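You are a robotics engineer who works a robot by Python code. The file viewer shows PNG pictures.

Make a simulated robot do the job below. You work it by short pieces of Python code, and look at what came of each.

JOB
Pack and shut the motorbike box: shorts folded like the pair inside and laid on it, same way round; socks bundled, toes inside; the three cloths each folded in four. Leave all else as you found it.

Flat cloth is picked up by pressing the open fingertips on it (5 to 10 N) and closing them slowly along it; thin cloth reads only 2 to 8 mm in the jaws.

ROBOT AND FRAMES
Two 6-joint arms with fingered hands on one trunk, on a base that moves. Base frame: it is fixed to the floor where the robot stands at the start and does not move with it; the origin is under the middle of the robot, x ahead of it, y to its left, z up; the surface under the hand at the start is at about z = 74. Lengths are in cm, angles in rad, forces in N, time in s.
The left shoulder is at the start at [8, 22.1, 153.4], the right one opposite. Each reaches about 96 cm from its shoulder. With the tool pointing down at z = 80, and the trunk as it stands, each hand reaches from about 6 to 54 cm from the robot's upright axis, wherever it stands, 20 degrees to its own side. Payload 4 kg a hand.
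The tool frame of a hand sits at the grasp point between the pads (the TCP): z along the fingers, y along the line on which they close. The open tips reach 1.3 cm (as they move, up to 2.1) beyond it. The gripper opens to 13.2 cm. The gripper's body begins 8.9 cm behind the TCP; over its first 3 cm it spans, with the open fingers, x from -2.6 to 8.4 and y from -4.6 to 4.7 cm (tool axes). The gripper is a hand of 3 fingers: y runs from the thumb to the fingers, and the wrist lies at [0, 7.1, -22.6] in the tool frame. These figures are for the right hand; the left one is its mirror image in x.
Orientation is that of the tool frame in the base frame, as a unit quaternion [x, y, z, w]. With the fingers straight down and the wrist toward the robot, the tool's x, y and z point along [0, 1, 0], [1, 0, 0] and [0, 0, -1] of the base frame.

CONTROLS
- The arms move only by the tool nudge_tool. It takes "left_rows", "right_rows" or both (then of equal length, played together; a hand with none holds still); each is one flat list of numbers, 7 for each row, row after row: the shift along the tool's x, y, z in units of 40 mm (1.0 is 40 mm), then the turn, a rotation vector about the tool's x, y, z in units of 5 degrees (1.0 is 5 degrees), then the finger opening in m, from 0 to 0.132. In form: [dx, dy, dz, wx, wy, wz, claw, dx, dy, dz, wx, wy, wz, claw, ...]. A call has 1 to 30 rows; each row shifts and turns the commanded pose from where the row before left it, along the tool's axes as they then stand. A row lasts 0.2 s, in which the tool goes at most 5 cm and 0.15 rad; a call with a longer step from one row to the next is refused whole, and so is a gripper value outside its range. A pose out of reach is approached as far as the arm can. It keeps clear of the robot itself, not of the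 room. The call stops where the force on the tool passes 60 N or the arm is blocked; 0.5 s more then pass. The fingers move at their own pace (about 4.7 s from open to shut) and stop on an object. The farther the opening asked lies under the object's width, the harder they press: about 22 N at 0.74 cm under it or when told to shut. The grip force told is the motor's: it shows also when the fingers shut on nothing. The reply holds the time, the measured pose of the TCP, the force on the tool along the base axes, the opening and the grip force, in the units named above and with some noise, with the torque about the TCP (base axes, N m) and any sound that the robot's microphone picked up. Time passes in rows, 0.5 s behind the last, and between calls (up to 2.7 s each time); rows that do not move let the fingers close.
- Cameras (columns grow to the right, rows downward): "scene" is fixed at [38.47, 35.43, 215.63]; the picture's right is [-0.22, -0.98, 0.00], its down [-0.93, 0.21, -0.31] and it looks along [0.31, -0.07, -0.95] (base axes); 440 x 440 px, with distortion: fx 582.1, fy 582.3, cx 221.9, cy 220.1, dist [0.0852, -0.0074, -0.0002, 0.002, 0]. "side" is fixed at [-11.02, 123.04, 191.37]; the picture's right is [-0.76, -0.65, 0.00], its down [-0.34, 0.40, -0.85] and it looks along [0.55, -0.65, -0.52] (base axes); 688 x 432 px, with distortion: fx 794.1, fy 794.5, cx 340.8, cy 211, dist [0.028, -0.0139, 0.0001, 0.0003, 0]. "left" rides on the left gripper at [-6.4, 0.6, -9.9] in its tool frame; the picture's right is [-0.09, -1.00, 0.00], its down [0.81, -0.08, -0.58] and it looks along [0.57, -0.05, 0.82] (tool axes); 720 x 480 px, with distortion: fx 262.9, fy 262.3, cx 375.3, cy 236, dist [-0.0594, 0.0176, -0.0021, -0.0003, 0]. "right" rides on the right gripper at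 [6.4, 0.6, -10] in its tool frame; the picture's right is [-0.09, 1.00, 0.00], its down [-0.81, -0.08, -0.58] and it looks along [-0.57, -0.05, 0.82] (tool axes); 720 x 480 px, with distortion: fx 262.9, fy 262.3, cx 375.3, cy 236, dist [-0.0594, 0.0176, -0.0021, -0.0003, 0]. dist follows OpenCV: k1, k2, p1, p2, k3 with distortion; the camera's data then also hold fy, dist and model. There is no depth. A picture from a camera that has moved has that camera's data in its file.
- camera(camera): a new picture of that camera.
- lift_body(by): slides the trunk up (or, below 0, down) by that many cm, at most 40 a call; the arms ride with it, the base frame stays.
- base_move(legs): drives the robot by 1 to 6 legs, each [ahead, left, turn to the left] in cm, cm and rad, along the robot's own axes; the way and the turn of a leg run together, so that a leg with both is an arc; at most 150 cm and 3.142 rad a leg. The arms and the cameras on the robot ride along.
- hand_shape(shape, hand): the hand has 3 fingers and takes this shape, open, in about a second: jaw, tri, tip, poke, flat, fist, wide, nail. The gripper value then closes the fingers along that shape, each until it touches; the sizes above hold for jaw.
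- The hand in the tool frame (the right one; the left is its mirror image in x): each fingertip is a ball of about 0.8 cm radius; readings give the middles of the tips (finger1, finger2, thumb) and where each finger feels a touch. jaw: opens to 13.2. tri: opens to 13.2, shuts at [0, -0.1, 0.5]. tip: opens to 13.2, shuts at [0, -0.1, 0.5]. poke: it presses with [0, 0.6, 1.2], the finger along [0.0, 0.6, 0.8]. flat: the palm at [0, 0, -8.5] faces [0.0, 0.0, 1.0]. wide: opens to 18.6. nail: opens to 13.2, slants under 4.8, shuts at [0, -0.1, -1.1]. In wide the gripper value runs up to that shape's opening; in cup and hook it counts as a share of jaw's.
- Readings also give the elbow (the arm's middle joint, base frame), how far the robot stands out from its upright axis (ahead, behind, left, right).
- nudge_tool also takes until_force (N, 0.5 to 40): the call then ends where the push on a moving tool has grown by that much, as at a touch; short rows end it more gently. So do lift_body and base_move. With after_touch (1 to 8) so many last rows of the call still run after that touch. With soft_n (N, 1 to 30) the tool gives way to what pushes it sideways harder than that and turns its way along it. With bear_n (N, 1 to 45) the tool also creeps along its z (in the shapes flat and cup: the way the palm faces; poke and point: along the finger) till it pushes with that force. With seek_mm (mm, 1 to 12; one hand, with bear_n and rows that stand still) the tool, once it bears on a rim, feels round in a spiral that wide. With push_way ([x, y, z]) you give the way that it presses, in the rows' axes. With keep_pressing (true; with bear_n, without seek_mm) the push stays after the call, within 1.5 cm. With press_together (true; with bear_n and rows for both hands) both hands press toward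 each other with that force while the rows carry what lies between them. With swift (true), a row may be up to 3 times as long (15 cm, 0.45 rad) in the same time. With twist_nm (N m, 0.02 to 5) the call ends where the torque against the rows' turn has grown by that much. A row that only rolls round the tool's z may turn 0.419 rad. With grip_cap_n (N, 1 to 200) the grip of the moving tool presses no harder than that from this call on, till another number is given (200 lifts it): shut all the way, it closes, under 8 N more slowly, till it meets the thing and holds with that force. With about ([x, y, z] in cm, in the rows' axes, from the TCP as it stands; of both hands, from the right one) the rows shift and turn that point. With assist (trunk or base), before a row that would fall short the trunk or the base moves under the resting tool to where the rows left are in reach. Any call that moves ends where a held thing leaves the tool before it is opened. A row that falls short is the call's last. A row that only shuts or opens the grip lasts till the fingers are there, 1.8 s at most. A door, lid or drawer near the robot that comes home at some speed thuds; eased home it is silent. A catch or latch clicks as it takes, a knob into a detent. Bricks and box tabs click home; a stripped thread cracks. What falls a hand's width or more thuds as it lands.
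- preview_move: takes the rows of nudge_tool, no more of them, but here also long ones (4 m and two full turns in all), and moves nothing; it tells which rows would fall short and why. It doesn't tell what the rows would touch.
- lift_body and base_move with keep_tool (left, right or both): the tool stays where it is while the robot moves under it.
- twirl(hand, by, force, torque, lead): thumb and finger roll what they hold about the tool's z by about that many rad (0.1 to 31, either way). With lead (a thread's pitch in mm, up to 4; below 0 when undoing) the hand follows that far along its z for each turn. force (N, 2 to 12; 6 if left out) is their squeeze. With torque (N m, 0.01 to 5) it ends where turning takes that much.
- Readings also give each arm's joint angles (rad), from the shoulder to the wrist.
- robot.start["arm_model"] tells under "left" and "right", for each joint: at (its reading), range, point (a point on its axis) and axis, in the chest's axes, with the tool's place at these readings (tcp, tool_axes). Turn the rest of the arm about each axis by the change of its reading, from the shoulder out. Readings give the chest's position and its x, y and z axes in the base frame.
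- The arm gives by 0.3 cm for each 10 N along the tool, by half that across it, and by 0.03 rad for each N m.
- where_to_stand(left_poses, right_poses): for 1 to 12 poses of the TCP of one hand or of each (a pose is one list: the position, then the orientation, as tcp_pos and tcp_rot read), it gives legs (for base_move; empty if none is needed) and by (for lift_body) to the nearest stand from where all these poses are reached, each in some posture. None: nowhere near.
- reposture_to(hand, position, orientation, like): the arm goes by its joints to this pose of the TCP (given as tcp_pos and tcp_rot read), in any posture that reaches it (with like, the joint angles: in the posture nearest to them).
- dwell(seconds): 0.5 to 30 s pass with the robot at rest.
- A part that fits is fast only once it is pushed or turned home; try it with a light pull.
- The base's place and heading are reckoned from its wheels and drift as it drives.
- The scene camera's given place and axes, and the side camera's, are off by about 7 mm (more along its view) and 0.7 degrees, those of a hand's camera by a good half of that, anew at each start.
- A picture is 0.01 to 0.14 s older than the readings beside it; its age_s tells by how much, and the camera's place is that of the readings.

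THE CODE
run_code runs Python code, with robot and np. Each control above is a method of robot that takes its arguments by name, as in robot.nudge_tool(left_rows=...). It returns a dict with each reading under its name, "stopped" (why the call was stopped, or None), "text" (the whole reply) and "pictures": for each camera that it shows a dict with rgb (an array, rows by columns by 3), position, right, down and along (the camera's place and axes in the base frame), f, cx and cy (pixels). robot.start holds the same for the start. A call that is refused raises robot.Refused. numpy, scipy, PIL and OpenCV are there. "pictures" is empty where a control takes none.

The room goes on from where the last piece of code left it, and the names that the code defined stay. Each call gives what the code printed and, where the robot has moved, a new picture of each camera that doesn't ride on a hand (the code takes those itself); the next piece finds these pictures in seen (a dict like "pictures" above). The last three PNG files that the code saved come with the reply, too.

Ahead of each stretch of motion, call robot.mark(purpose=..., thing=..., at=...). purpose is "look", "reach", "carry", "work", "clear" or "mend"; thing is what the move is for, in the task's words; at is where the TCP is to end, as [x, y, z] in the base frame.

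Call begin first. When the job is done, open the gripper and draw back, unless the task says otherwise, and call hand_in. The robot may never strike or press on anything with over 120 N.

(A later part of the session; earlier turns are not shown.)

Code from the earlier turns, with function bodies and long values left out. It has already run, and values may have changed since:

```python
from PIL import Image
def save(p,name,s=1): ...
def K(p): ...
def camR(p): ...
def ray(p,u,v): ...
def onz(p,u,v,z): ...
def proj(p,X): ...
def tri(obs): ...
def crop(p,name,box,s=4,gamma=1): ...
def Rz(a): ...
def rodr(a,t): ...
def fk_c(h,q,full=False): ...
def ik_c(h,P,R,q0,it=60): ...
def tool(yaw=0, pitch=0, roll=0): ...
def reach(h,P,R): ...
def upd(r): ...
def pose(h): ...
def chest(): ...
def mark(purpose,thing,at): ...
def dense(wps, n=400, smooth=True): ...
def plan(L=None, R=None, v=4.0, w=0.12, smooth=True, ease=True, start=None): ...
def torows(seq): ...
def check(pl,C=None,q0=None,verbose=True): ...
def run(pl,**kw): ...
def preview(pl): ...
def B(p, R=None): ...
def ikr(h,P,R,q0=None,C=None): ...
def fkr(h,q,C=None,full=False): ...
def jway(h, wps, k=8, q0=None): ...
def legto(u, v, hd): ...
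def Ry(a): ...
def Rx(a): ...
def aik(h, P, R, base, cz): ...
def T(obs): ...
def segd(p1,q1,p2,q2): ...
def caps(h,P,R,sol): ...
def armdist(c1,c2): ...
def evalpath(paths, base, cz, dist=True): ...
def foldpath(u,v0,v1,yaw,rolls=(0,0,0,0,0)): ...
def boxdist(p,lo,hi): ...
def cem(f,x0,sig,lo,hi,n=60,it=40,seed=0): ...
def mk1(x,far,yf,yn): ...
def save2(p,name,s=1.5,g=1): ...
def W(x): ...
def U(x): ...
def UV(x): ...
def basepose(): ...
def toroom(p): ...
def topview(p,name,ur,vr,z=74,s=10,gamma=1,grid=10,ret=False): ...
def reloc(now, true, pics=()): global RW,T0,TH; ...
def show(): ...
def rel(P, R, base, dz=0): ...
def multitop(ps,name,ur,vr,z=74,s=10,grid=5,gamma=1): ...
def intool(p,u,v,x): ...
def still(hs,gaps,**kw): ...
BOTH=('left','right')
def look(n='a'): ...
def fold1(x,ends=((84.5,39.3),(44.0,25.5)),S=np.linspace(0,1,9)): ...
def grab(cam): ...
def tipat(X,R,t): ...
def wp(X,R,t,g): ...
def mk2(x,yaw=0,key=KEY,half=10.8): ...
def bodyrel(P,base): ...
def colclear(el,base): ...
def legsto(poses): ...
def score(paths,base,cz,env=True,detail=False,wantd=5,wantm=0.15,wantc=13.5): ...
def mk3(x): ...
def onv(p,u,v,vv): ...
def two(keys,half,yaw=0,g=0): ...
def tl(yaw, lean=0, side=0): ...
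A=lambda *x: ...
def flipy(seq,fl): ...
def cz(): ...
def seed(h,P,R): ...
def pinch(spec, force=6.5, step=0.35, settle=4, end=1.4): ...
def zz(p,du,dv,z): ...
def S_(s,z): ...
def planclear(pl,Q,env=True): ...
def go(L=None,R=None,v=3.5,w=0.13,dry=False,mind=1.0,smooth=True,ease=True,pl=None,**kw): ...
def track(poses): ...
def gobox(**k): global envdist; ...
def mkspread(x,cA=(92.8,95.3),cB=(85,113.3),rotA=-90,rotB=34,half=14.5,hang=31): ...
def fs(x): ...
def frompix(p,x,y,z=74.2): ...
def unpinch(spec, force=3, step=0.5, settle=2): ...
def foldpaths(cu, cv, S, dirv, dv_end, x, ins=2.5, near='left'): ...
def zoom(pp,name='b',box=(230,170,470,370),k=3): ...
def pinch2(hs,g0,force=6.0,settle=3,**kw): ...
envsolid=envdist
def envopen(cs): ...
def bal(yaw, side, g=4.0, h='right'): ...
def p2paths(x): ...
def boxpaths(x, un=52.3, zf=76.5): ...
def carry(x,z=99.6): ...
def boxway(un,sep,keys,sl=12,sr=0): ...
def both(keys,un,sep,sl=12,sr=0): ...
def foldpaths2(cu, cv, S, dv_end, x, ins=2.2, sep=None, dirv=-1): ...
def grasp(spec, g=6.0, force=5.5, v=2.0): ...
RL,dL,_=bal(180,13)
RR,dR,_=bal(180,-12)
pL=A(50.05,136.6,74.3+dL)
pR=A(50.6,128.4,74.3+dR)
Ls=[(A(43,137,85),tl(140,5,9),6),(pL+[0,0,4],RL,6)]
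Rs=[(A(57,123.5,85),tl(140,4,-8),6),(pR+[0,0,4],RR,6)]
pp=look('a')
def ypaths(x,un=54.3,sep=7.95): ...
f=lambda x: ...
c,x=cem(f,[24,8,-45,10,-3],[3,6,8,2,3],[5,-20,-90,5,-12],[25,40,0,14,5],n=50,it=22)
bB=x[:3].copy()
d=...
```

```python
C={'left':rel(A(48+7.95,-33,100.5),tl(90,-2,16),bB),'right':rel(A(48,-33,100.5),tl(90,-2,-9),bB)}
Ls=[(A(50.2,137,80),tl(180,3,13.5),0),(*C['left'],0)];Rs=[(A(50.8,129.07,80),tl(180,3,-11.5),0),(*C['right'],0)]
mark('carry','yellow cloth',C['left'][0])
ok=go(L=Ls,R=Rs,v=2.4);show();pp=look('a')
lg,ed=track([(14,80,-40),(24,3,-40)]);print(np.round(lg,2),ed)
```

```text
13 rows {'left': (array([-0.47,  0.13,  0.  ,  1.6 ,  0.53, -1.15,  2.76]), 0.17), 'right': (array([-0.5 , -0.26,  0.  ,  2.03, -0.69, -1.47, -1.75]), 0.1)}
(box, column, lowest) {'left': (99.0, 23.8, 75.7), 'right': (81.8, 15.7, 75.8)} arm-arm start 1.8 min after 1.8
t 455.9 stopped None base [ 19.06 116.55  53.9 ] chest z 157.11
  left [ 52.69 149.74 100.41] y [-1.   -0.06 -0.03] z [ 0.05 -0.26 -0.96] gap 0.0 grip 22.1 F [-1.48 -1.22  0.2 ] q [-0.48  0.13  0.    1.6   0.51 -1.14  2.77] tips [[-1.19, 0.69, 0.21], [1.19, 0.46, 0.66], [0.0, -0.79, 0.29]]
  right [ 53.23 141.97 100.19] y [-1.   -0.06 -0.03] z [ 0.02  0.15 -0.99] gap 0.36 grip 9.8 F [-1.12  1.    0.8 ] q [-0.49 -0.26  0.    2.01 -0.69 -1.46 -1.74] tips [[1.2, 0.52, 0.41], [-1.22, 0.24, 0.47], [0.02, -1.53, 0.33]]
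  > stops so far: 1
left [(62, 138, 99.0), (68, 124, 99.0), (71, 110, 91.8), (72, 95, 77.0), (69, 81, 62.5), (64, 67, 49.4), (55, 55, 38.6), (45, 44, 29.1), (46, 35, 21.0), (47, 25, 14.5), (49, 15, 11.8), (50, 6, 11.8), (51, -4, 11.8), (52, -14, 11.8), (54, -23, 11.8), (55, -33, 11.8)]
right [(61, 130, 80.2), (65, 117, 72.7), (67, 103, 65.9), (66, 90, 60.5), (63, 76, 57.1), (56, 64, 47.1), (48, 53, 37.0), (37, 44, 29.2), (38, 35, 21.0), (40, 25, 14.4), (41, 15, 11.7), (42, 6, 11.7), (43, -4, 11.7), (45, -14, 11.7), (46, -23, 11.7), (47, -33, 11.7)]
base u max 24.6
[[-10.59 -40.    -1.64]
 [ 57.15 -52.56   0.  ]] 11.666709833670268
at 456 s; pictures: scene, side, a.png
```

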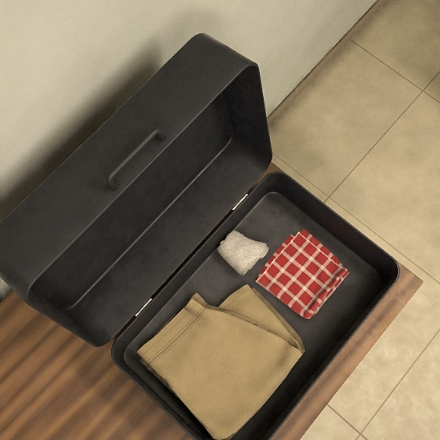

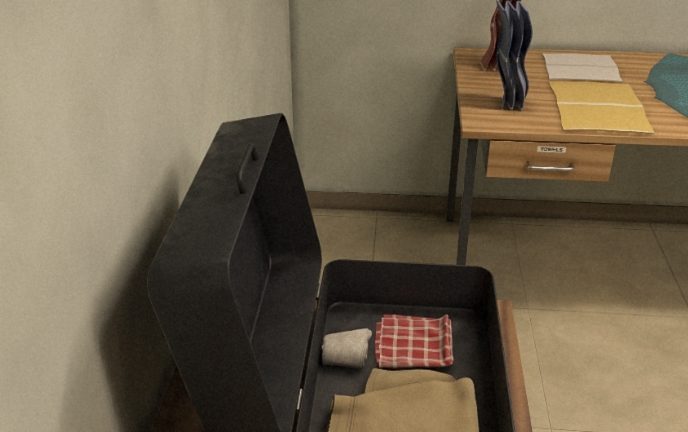

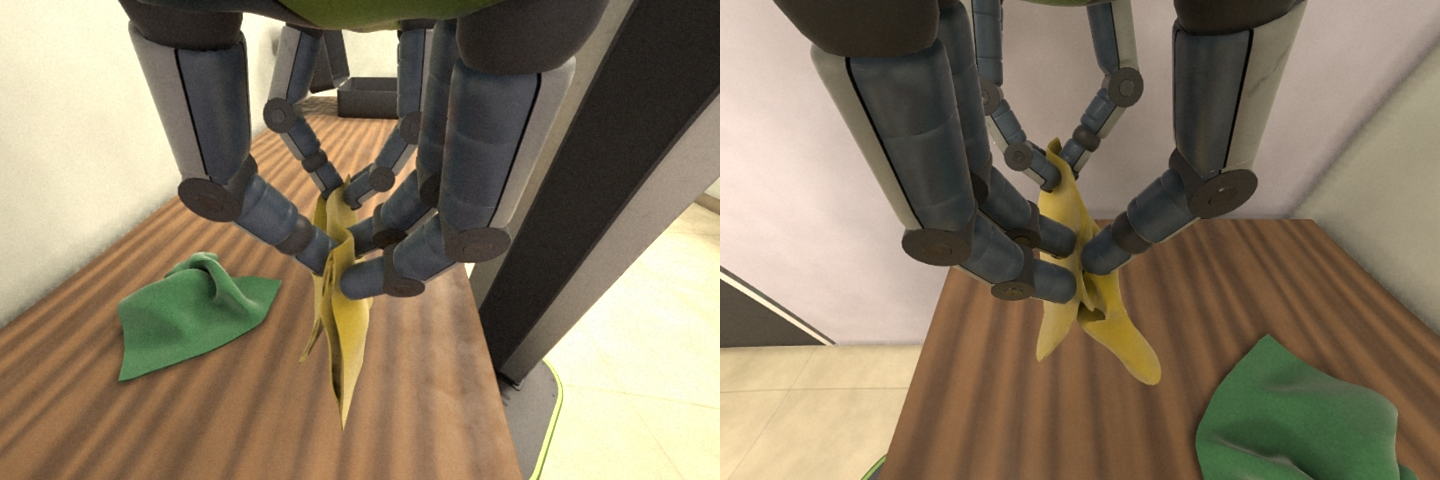

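```python
pG1=pp
mark('carry','yellow cloth',(56,-33,100.5))
upd(robot.base_move(legs=lg));show()
pp=look('a');multitop([pp['left'],pp['right']],'b.png',(28,85),(-52,12),z=87,s=11,gamma=0.6)
```

```text
t 465.0 stopped None base [ 24.95   4.45 -39.84] chest z 157.11
  left [ 55.73 -30.91 100.38] y [ 0.    1.   -0.03] z [-0.27 -0.03 -0.96] gap 0.02 grip 22.2 F [-1.45  1.68  0.8 ] q [-0.48  0.13  0.    1.6   0.52 -1.14  2.77] tips [[-1.19, 0.69, 0.21], [1.19, 0.46, 0.66], [0.0, -0.79, 0.29]]
  right [ 47.92 -31.   100.22] y [ 0.01  1.   -0.04] z [ 0.15 -0.04 -0.99] gap 0.36 grip 9.4 F [1.53 0.52 0.7 ] q [-0.5  -0.26  0.    2.01 -0.7  -1.47 -1.74] tips [[1.12, 0.4, 0.38], [-1.22, 0.24, 0.47], [0.08, -1.42, 0.3]]
  > stops so far: 1
  > cut short: leg 1
at 465 s; pictures: scene, side, a.png, b.png
```

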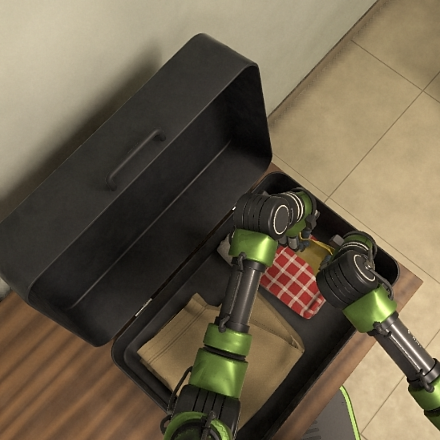

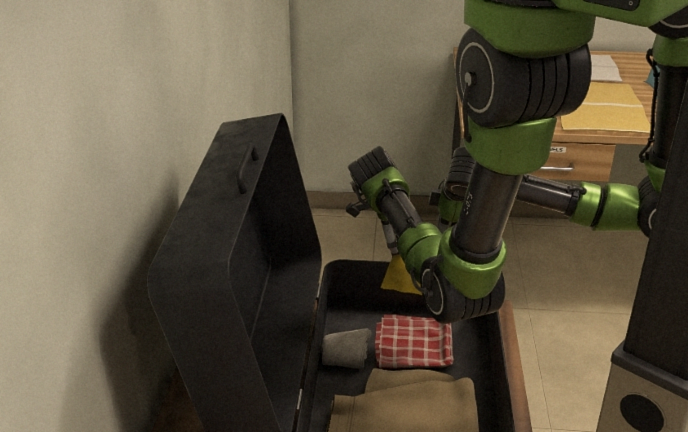

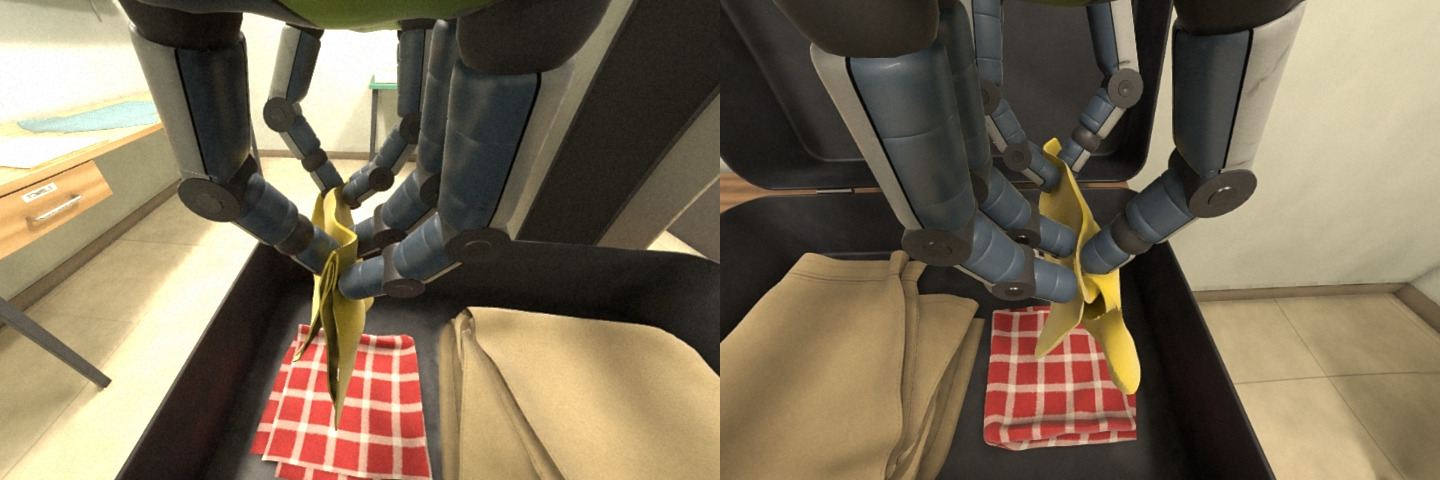

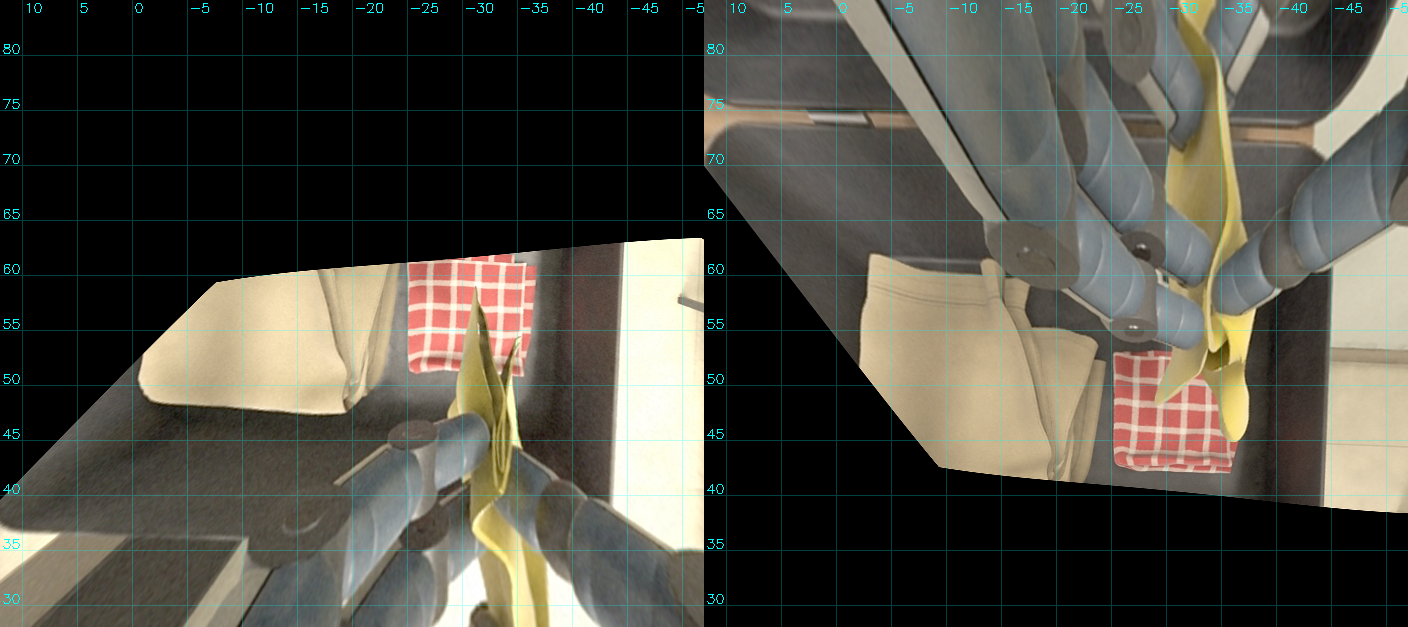

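```python
reloc([(74.3,-0.2),(36.0,-10),(40,-44.1)],[(79.35,2.6),(41.4,-8.4),(46.4,-42.4)],[pp['left'],pp['right']]);show()
multitop([pp['left'],pp['right']],'b.png',(42,74),(-44,-14),z=75.6,s=22)
envdist=envopen
keys=[(-34,94,-2),(-35.5,88.7,-3),(-33.3,85.7,-6),(-29,81.3,-12),(-26,79,-16),(-24.6,78.3,-17)]
Ls,Rs=boxway(54.3,7.9,keys,17,-8)
go(L=Ls,R=Rs,v=2,dry=True)
```

```text
reloc deg 1.77 shift at pts [5.62 2.03] res 0.03
t 465.0 stopped None base [ 29.88   5.69 -38.06] chest z 157.11
  left [ 61.74 -28.7  100.38] y [-0.03  1.   -0.03] z [-0.27 -0.04 -0.96] gap 0.02 grip 22.2 F [-1.5   1.64  0.8 ] q [-0.48  0.13  0.    1.6   0.52 -1.14  2.77] tips [[-1.19, 0.69, 0.21], [1.19, 0.46, 0.66], [0.0, -0.79, 0.29]]
  right [ 53.94 -29.03 100.22] y [-0.02  1.   -0.04] z [ 0.15 -0.03 -0.99] gap 0.36 grip 9.4 F [1.51 0.56 0.7 ] q [-0.5  -0.26  0.    2.01 -0.7  -1.47 -1.74] tips [[1.12, 0.4, 0.38], [-1.22, 0.24, 0.47], [0.08, -1.42, 0.3]]
  > stops so far: 1
  > cut short: leg 1
16 rows {'left': (array([-0.34,  0.18,  0.  ,  0.73,  1.49, -0.69,  1.5 ]), 0.14), 'right': (array([-0.85, -0.04,  0.  ,  1.04, -1.05, -1.32, -0.9 ]), 0.1)}
(box, column, lowest) {'left': (3.0, 26.1, 78.3), 'right': (1.9, 17.3, 78.3)} arm-arm start 1.6 min after 1.7
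at 465 s; pictures: b.png
```

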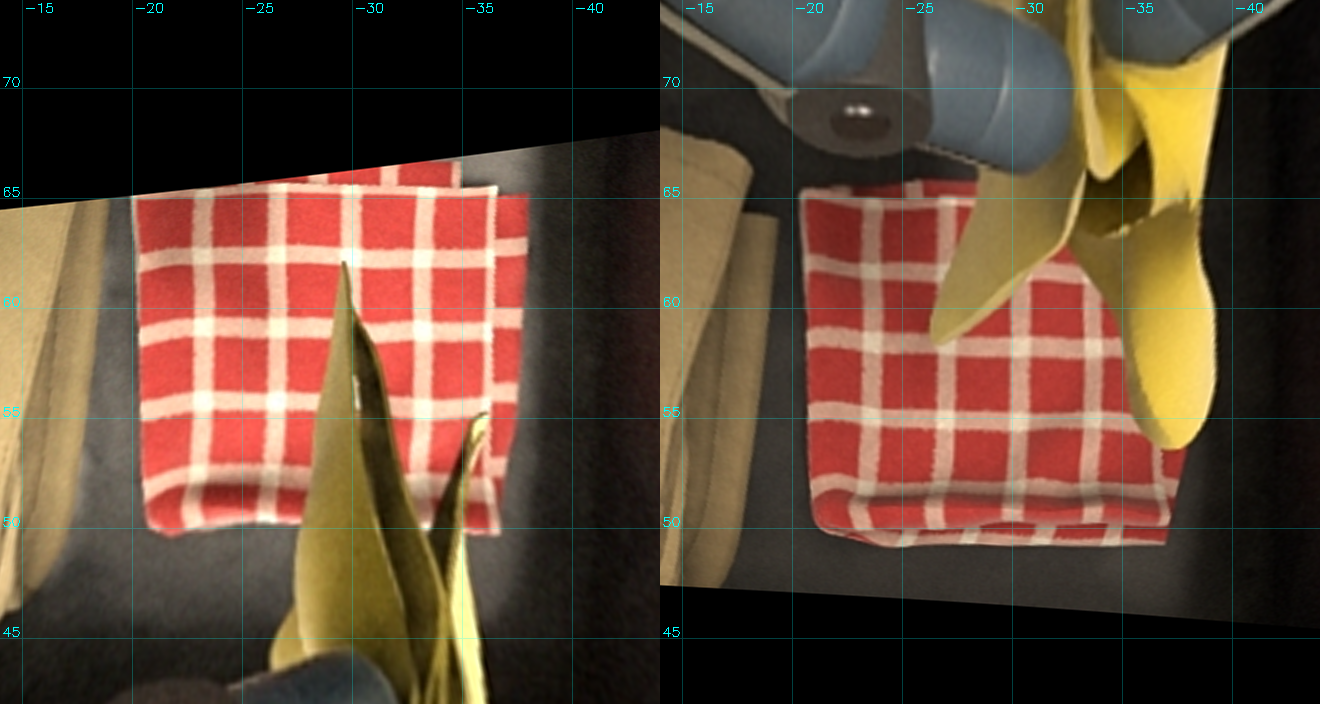

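```python
keys=[(-32.5,94,-6),(-34.8,88.3,-11),(-32,85.4,-13),(-28,81.4,-16),(-25,79,-18),(-23.7,78.2,-18)]
Ls,Rs=boxway(54.1,7.9,keys,16.5,-8.5)
mark('carry','yellow cloth into the box',Ls[-1][0])
if go(L=Ls,R=Rs,v=1.8,dry=True):
    ok=go(L=Ls[:3],R=Rs[:3],v=1.8);show();pp=look('a')
```

```text
18 rows {'left': (array([-0.33,  0.15,  0.  ,  0.77,  1.5 , -0.7 ,  1.47]), 0.12), 'right': (array([-0.89, -0.03,  0.  ,  1.02, -1.06, -1.35, -0.86]), 0.07)}
(box, column, lowest) {'left': (3.3, 26.1, 78.2), 'right': (1.6, 17.4, 78.2)} arm-arm start 1.6 min after 1.7
11 rows {'left': (array([-0.45,  0.24,  0.  ,  0.94,  1.07, -0.67,  2.05]), 0.12), 'right': (array([-0.54, -0.18,  0.  ,  1.45, -0.99, -1.18, -1.3 ]), 0.08)}
(box, column, lowest) {'left': (3.8, 26.1, 85.4), 'right': (3.8, 17.4, 85.4)} arm-arm start 1.6 min after 1.7
t 468.1 stopped None base [ 29.89   5.7  -38.06] chest z 157.11
  left [ 61.97 -32.02  85.37] y [ 0.    0.97 -0.22] z [-0.29 -0.21 -0.93] gap 0.02 grip 22.2 F [-1.28  1.59  1.2 ] q [-0.46  0.24  0.    0.93  1.08 -0.66  2.05] tips [[-1.19, 0.69, 0.21], [1.19, 0.46, 0.66], [0.0, -0.79, 0.29]]
  right [ 54.16 -32.02  85.39] y [-0.    0.97 -0.22] z [ 0.15 -0.22 -0.96] gap 0.24 grip 10.1 F [ 2.14 -0.09  1.6 ] q [-0.54 -0.18  0.    1.45 -1.   -1.18 -1.29] tips [[1.17, 0.34, 0.38], [-1.22, 0.24, 0.47], [0.03, -1.33, 0.36]]
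  > stops so far: 1
at 468 s; pictures: scene, side, a.png
```

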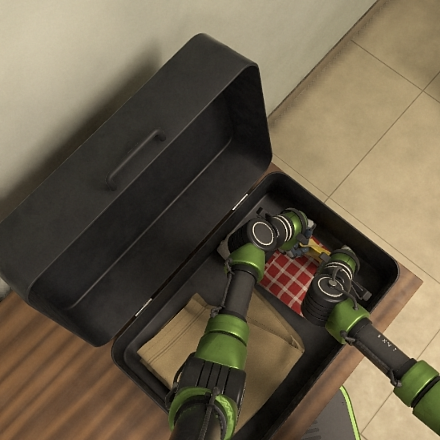

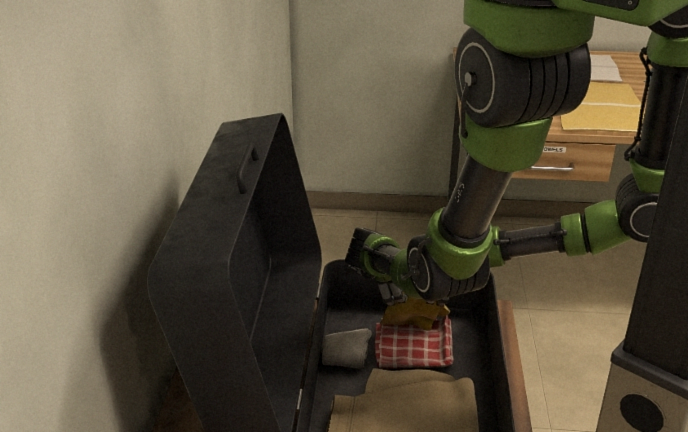

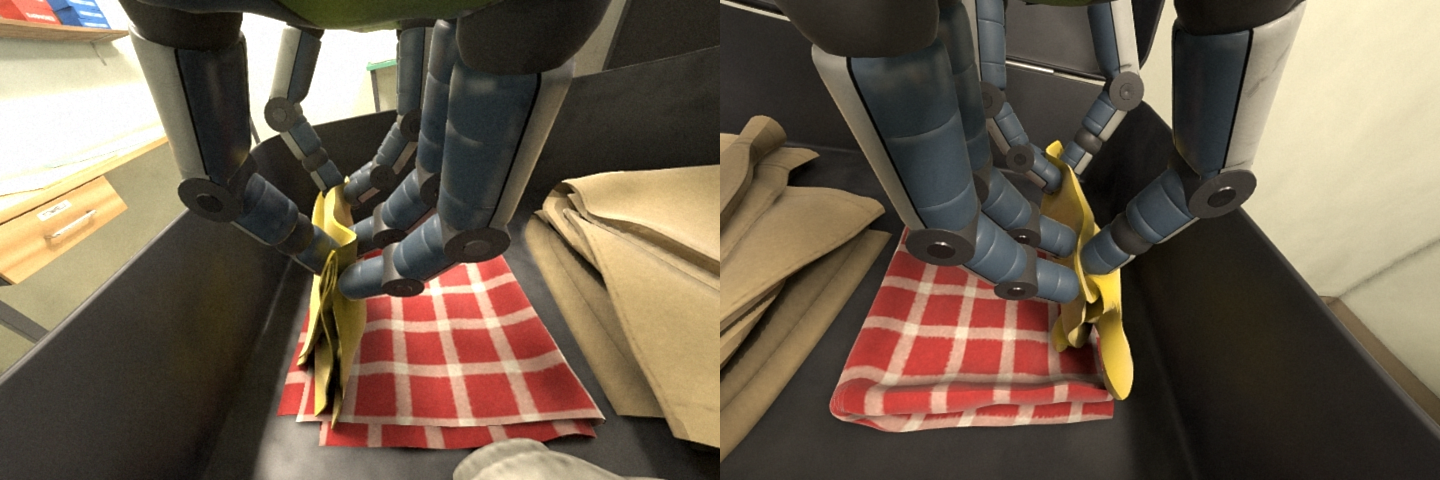

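```python
zoom(pp,'b',(250,230,450,450),4)
```

```text
at 468 s; pictures: b.png
```

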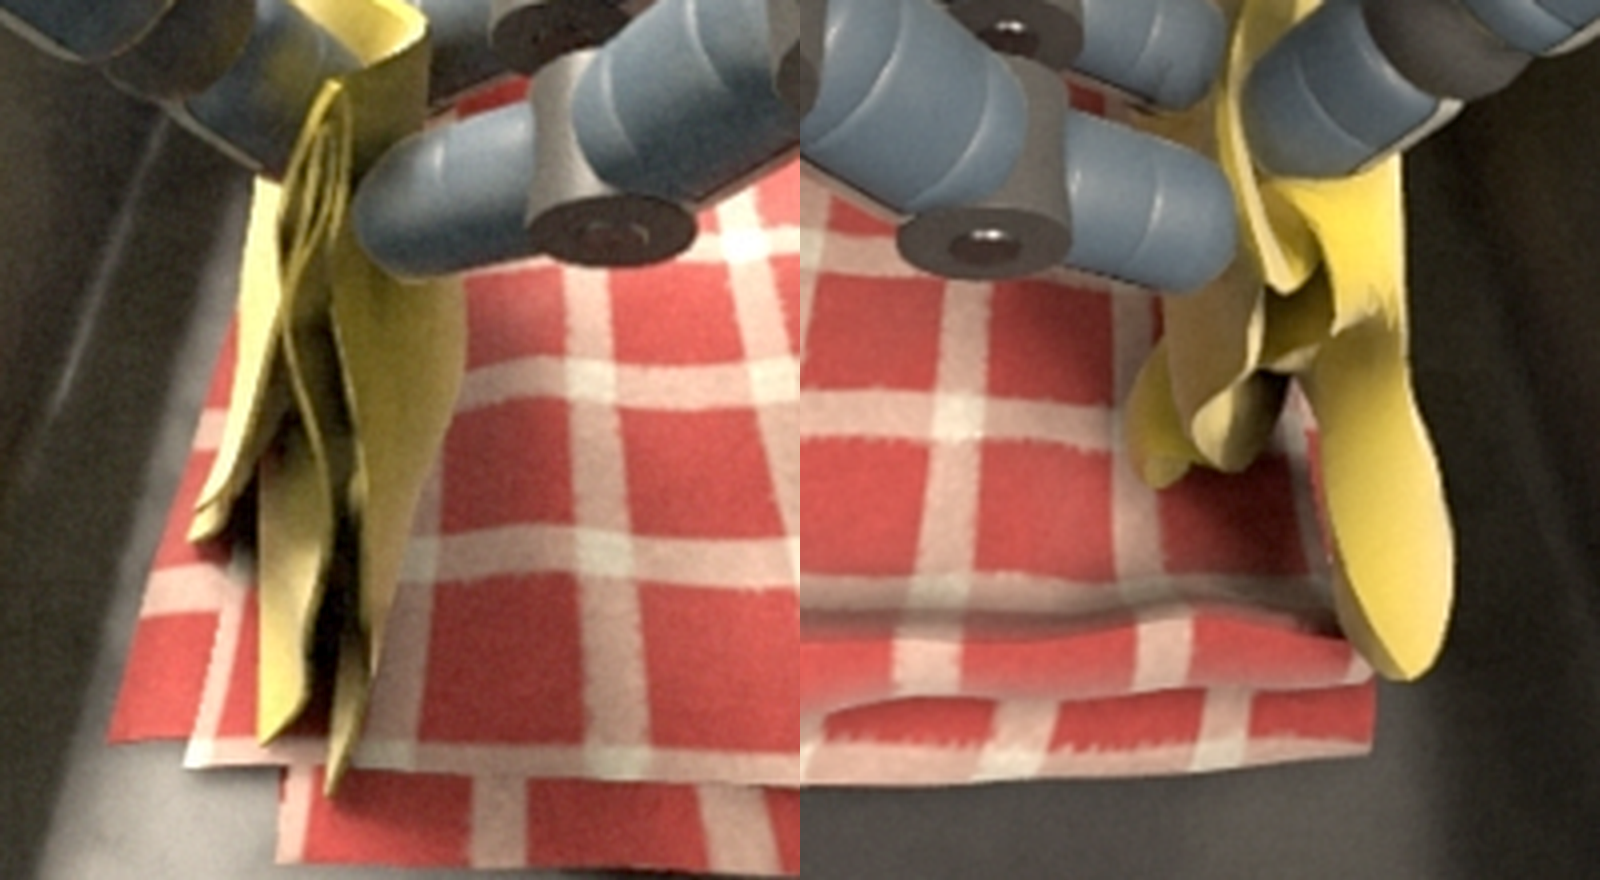

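```python
Ls,Rs=boxway(54.1,7.9,[(-28.0,85.4,-16)],16.5,-8.5)
ok=go(L=Ls,R=Rs,v=1.5);show();pp=look('a');zoom(pp,'b',(230,230,480,450),3)
```

```text
4 rows {'left': (array([-0.4 ,  0.1 ,  0.  ,  1.1 ,  1.13, -0.71,  1.98]), 0.06), 'right': (array([-0.72, -0.18,  0.  ,  1.43, -1.03, -1.33, -1.17]), 0.06)}
(box, column, lowest) {'left': (4.8, 25.9, 85.4), 'right': (5.9, 18.8, 85.4)} arm-arm start 1.7 min after 1.7
t 469.3 stopped None base [ 29.89   5.7  -38.06] chest z 157.11
  left [ 62.05 -27.99  85.45] y [-0.    0.96 -0.28] z [-0.28 -0.27 -0.92] gap 0.02 grip 22.2 F [-1.66  1.13  1.1 ] q [-0.4   0.11  0.    1.1   1.14 -0.7   1.97] tips [[-1.19, 0.69, 0.21], [1.19, 0.46, 0.66], [0.0, -0.79, 0.29]]
  right [ 54.09 -28.04  85.37] y [-0.    0.96 -0.28] z [ 0.15 -0.28 -0.95] gap 0.24 grip 9.6 F [2.83 0.9  1.8 ] q [-0.72 -0.18  0.    1.42 -1.04 -1.32 -1.16] tips [[1.17, 0.34, 0.38], [-1.22, 0.24, 0.47], [0.03, -1.33, 0.36]]
  > stops so far: 1
at 469 s; pictures: scene, side, a.png, b.png
```

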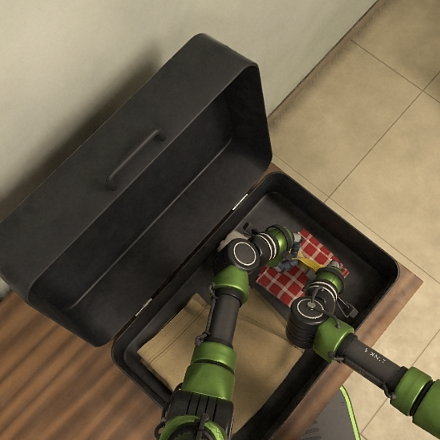

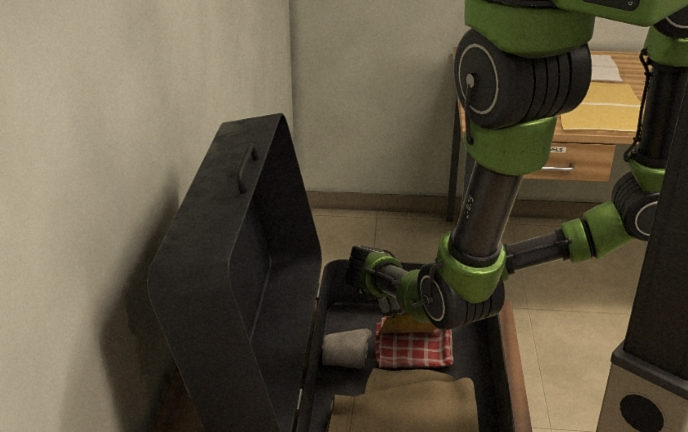

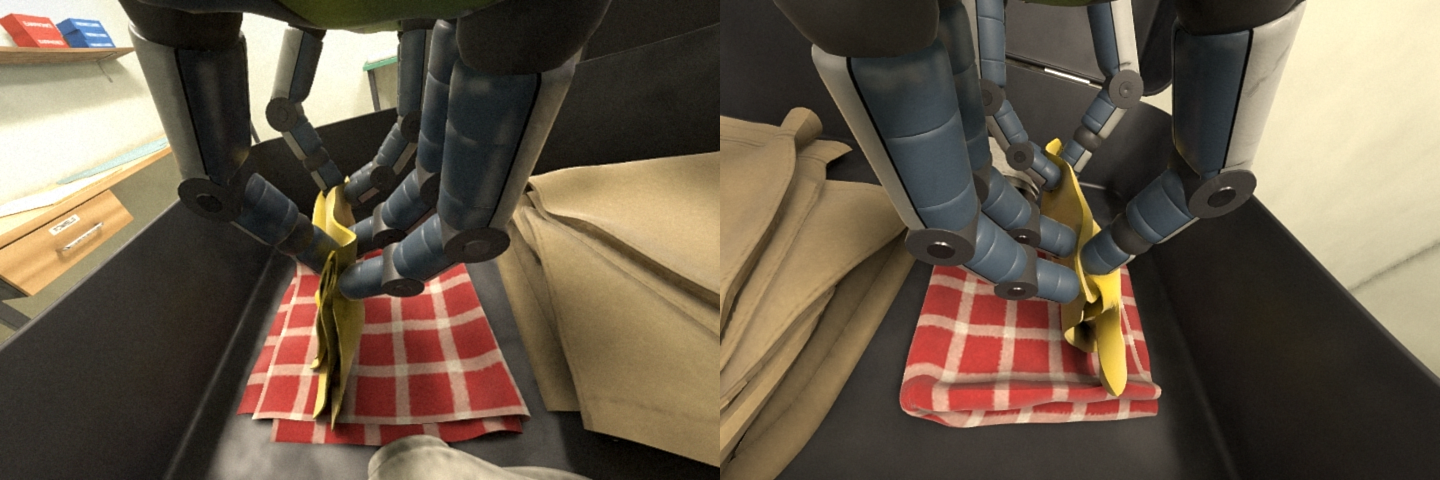

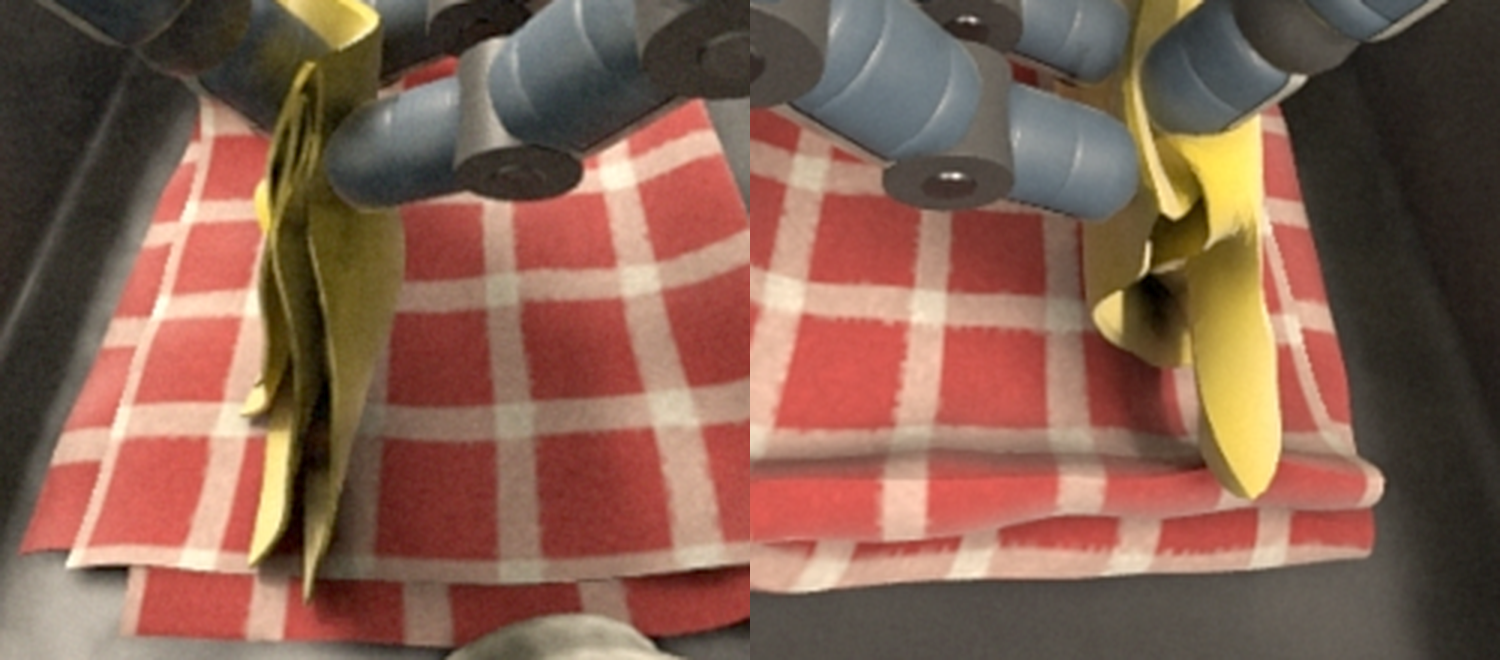

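```python
Ls,Rs=boxway(54.1,7.9,[(-25.5,82.3,-17),(-23.3,79.3,-18),(-22.3,77.9,-18)],16.5,-8.5)
ok=go(L=Ls,R=Rs,v=1.5);show();p1=look('a')
if ok:
    mark('clear','yellow cloth',(62.5,-20,84))
    go(**both([(-21.5,78.4,-18,3.0,0.1)],54.1,7.9,16.5,-8.5),v=0.22,ease=False)
    go(**both([(-19.3,80,-17,3.2,0.2),(-20.5,85,-10,3.5,0.2)],54.1,8.3,16.5,-8.5),v=1.3)
    show()
pp=look('b');multitop([pp['left'],pp['right']],'c.png',(42,74),(-44,-14),z=76.3,s=22)
```

```text
8 rows {'left': (array([-0.3 ,  0.11,  0.  ,  0.8 ,  1.49, -0.72,  1.47]), 0.08), 'right': (array([-0.94, -0.02,  0.  ,  0.99, -1.04, -1.37, -0.82]), 0.07)}
(box, column, lowest) {'left': (3.3, 25.6, 77.9), 'right': (1.6, 19.3, 77.9)} arm-arm start 1.8 min after 1.8
t 471.4 stopped None base [ 29.89   5.7  -38.06] chest z 157.11
  left [ 61.98 -22.32  77.89] y [ 0.    0.95 -0.31] z [-0.29 -0.29 -0.91] gap 0.02 grip 22.1 F [-1.4   1.29  1.2 ] q [-0.3   0.12  0.    0.79  1.5  -0.72  1.46] tips [[-1.19, 0.69, 0.21], [1.19, 0.46, 0.66], [0.0, -0.79, 0.29]]
  right [ 54.09 -22.23  77.92] y [ 0.    0.95 -0.3 ] z [ 0.14 -0.3  -0.94] gap 0.24 grip 9.5 F [2.82 0.26 1.6 ] q [-0.93 -0.01  0.    0.98 -1.03 -1.37 -0.82] tips [[1.17, 0.34, 0.38], [-1.22, 0.24, 0.47], [0.03, -1.33, 0.36]]
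  > stops so far: 1
5 rows {'left': (array([-0.29,  0.08,  0.  ,  0.87,  1.45, -0.73,  1.51]), 0.01), 'right': (array([-0.96, -0.02,  0.  ,  1.01, -1.02, -1.4 , -0.83]), 0.01)}
(box, column, lowest) {'left': (3.2, 25.5, 77.9), 'right': (1.7, 20.8, 77.9)} arm-arm start 1.8 min after 1.8
8 rows {'left': (array([-0.3 , -0.03,  0.  ,  1.28,  0.96, -0.84,  2.1 ]), 0.13), 'right': (array([-0.9 , -0.16,  0.  ,  1.44, -0.89, -1.45, -1.1 ]), 0.1)}
(box, column, lowest) {'left': (2.7, 22.2, 78.4), 'right': (1.7, 19.8, 78.4)} arm-arm start 1.8 min after 1.9
t 475.1 stopped None base [ 29.89   5.7  -38.06] chest z 157.11
  left [ 62.59 -20.5   84.98] y [-0.01  0.99 -0.17] z [-0.28 -0.17 -0.94] gap 3.46 grip 0.1 F [0.01 2.2  0.6 ] q [-0.31 -0.03  0.    1.28  0.96 -0.83  2.1 ] tips [[-1.22, 2.51, 0.56], [1.21, 2.46, 0.48], [-0.08, -2.6, 0.38]]
  right [ 54.33 -20.53  85.01] y [ 0.    0.98 -0.18] z [ 0.15 -0.17 -0.97] gap 3.41 grip 0.2 F [1.45 0.49 1.4 ] q [-0.9  -0.16  0.    1.43 -0.89 -1.45 -1.09] tips [[1.2, 2.47, 0.48], [-1.18, 2.5, 0.61], [0.03, -2.6, 0.32]]
  > stops so far: 1
at 475 s; pictures: scene, side, a.png, b.png, c.png
```

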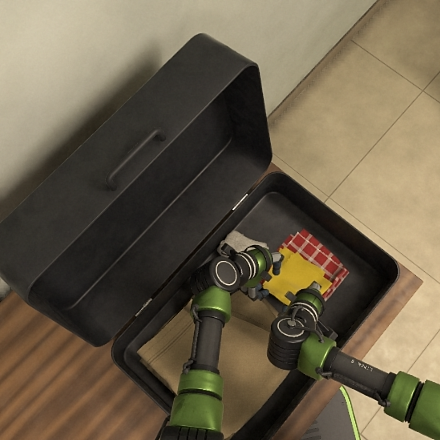

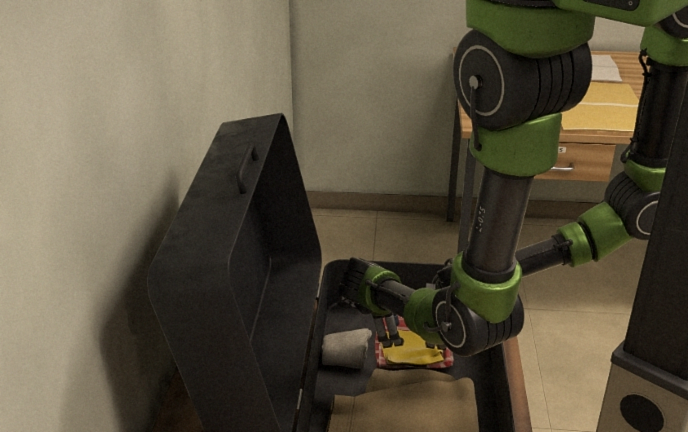

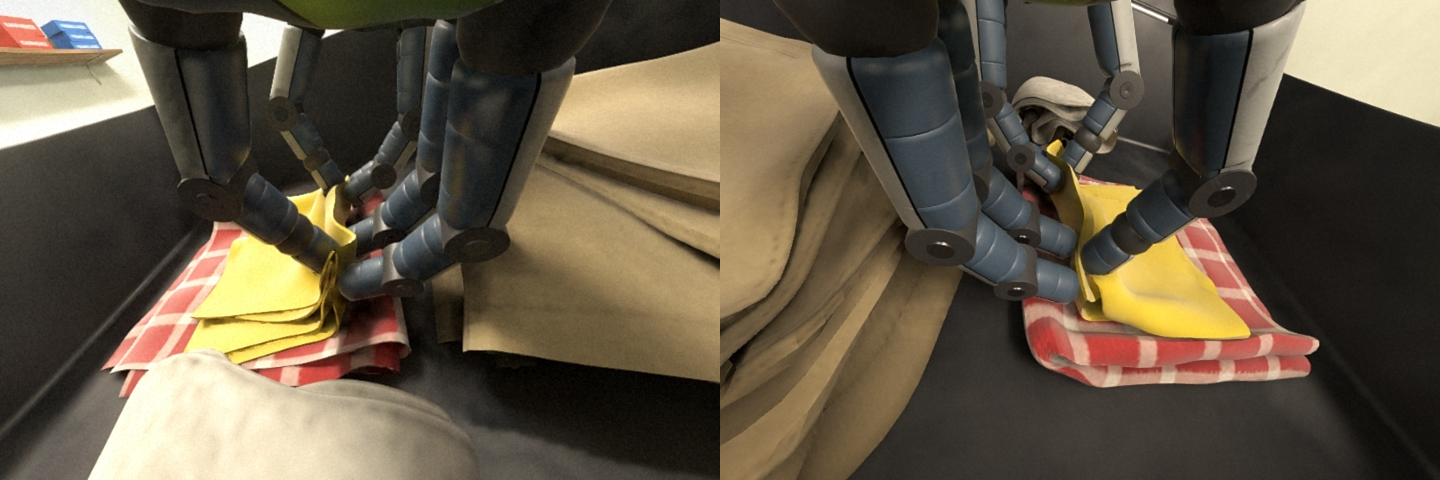

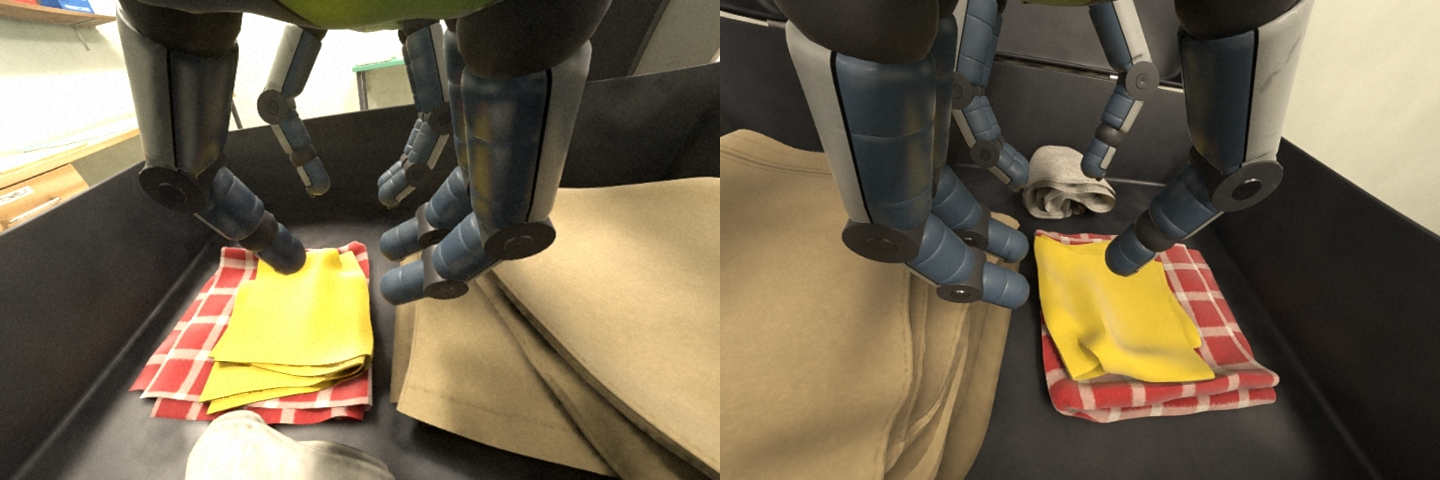

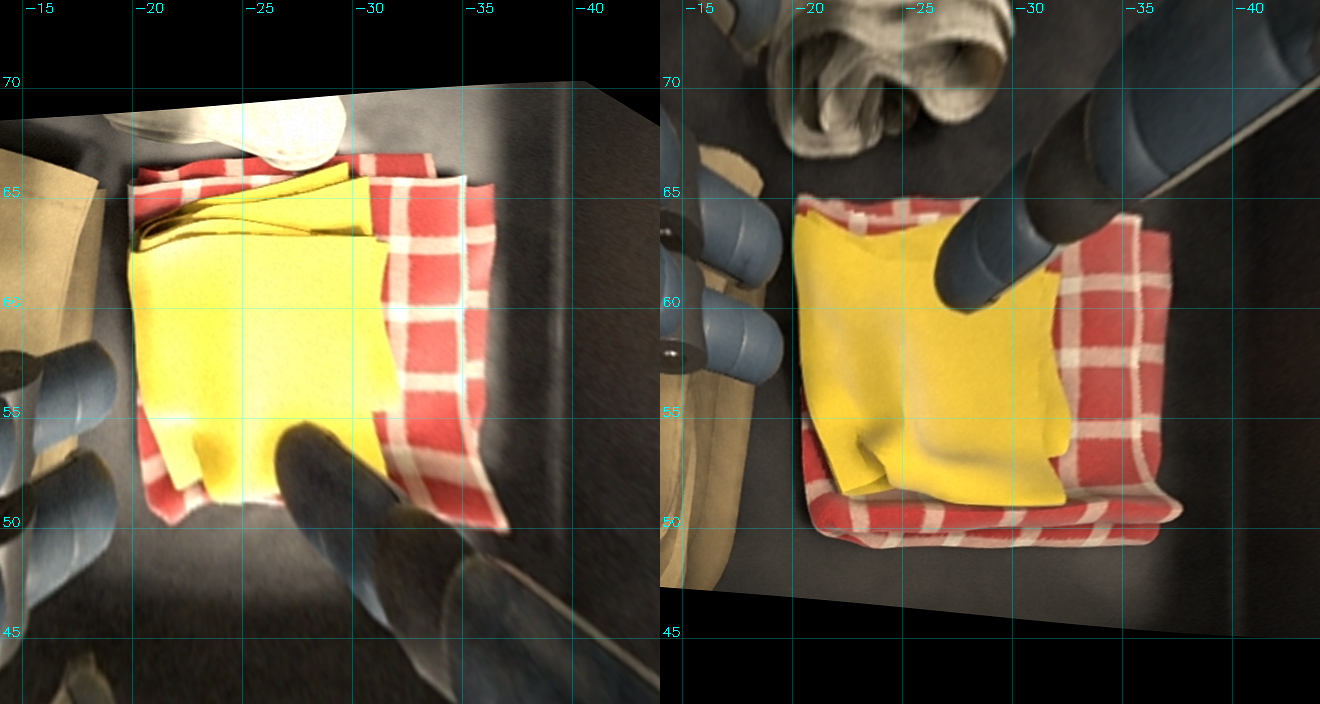

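```python
multitop([pG1['left'],pG1['right']],'a.png',(58,98),(120,160),z=74.5,s=18)
im=Image.fromarray(np.asarray(pG1['left']['rgb'])[::-1,::-1]).crop((100,230,300,400)).resize((1000,850),Image.LANCZOS);im.save('b.png')
```

```text
at 475 s; pictures: a.png, b.png
```

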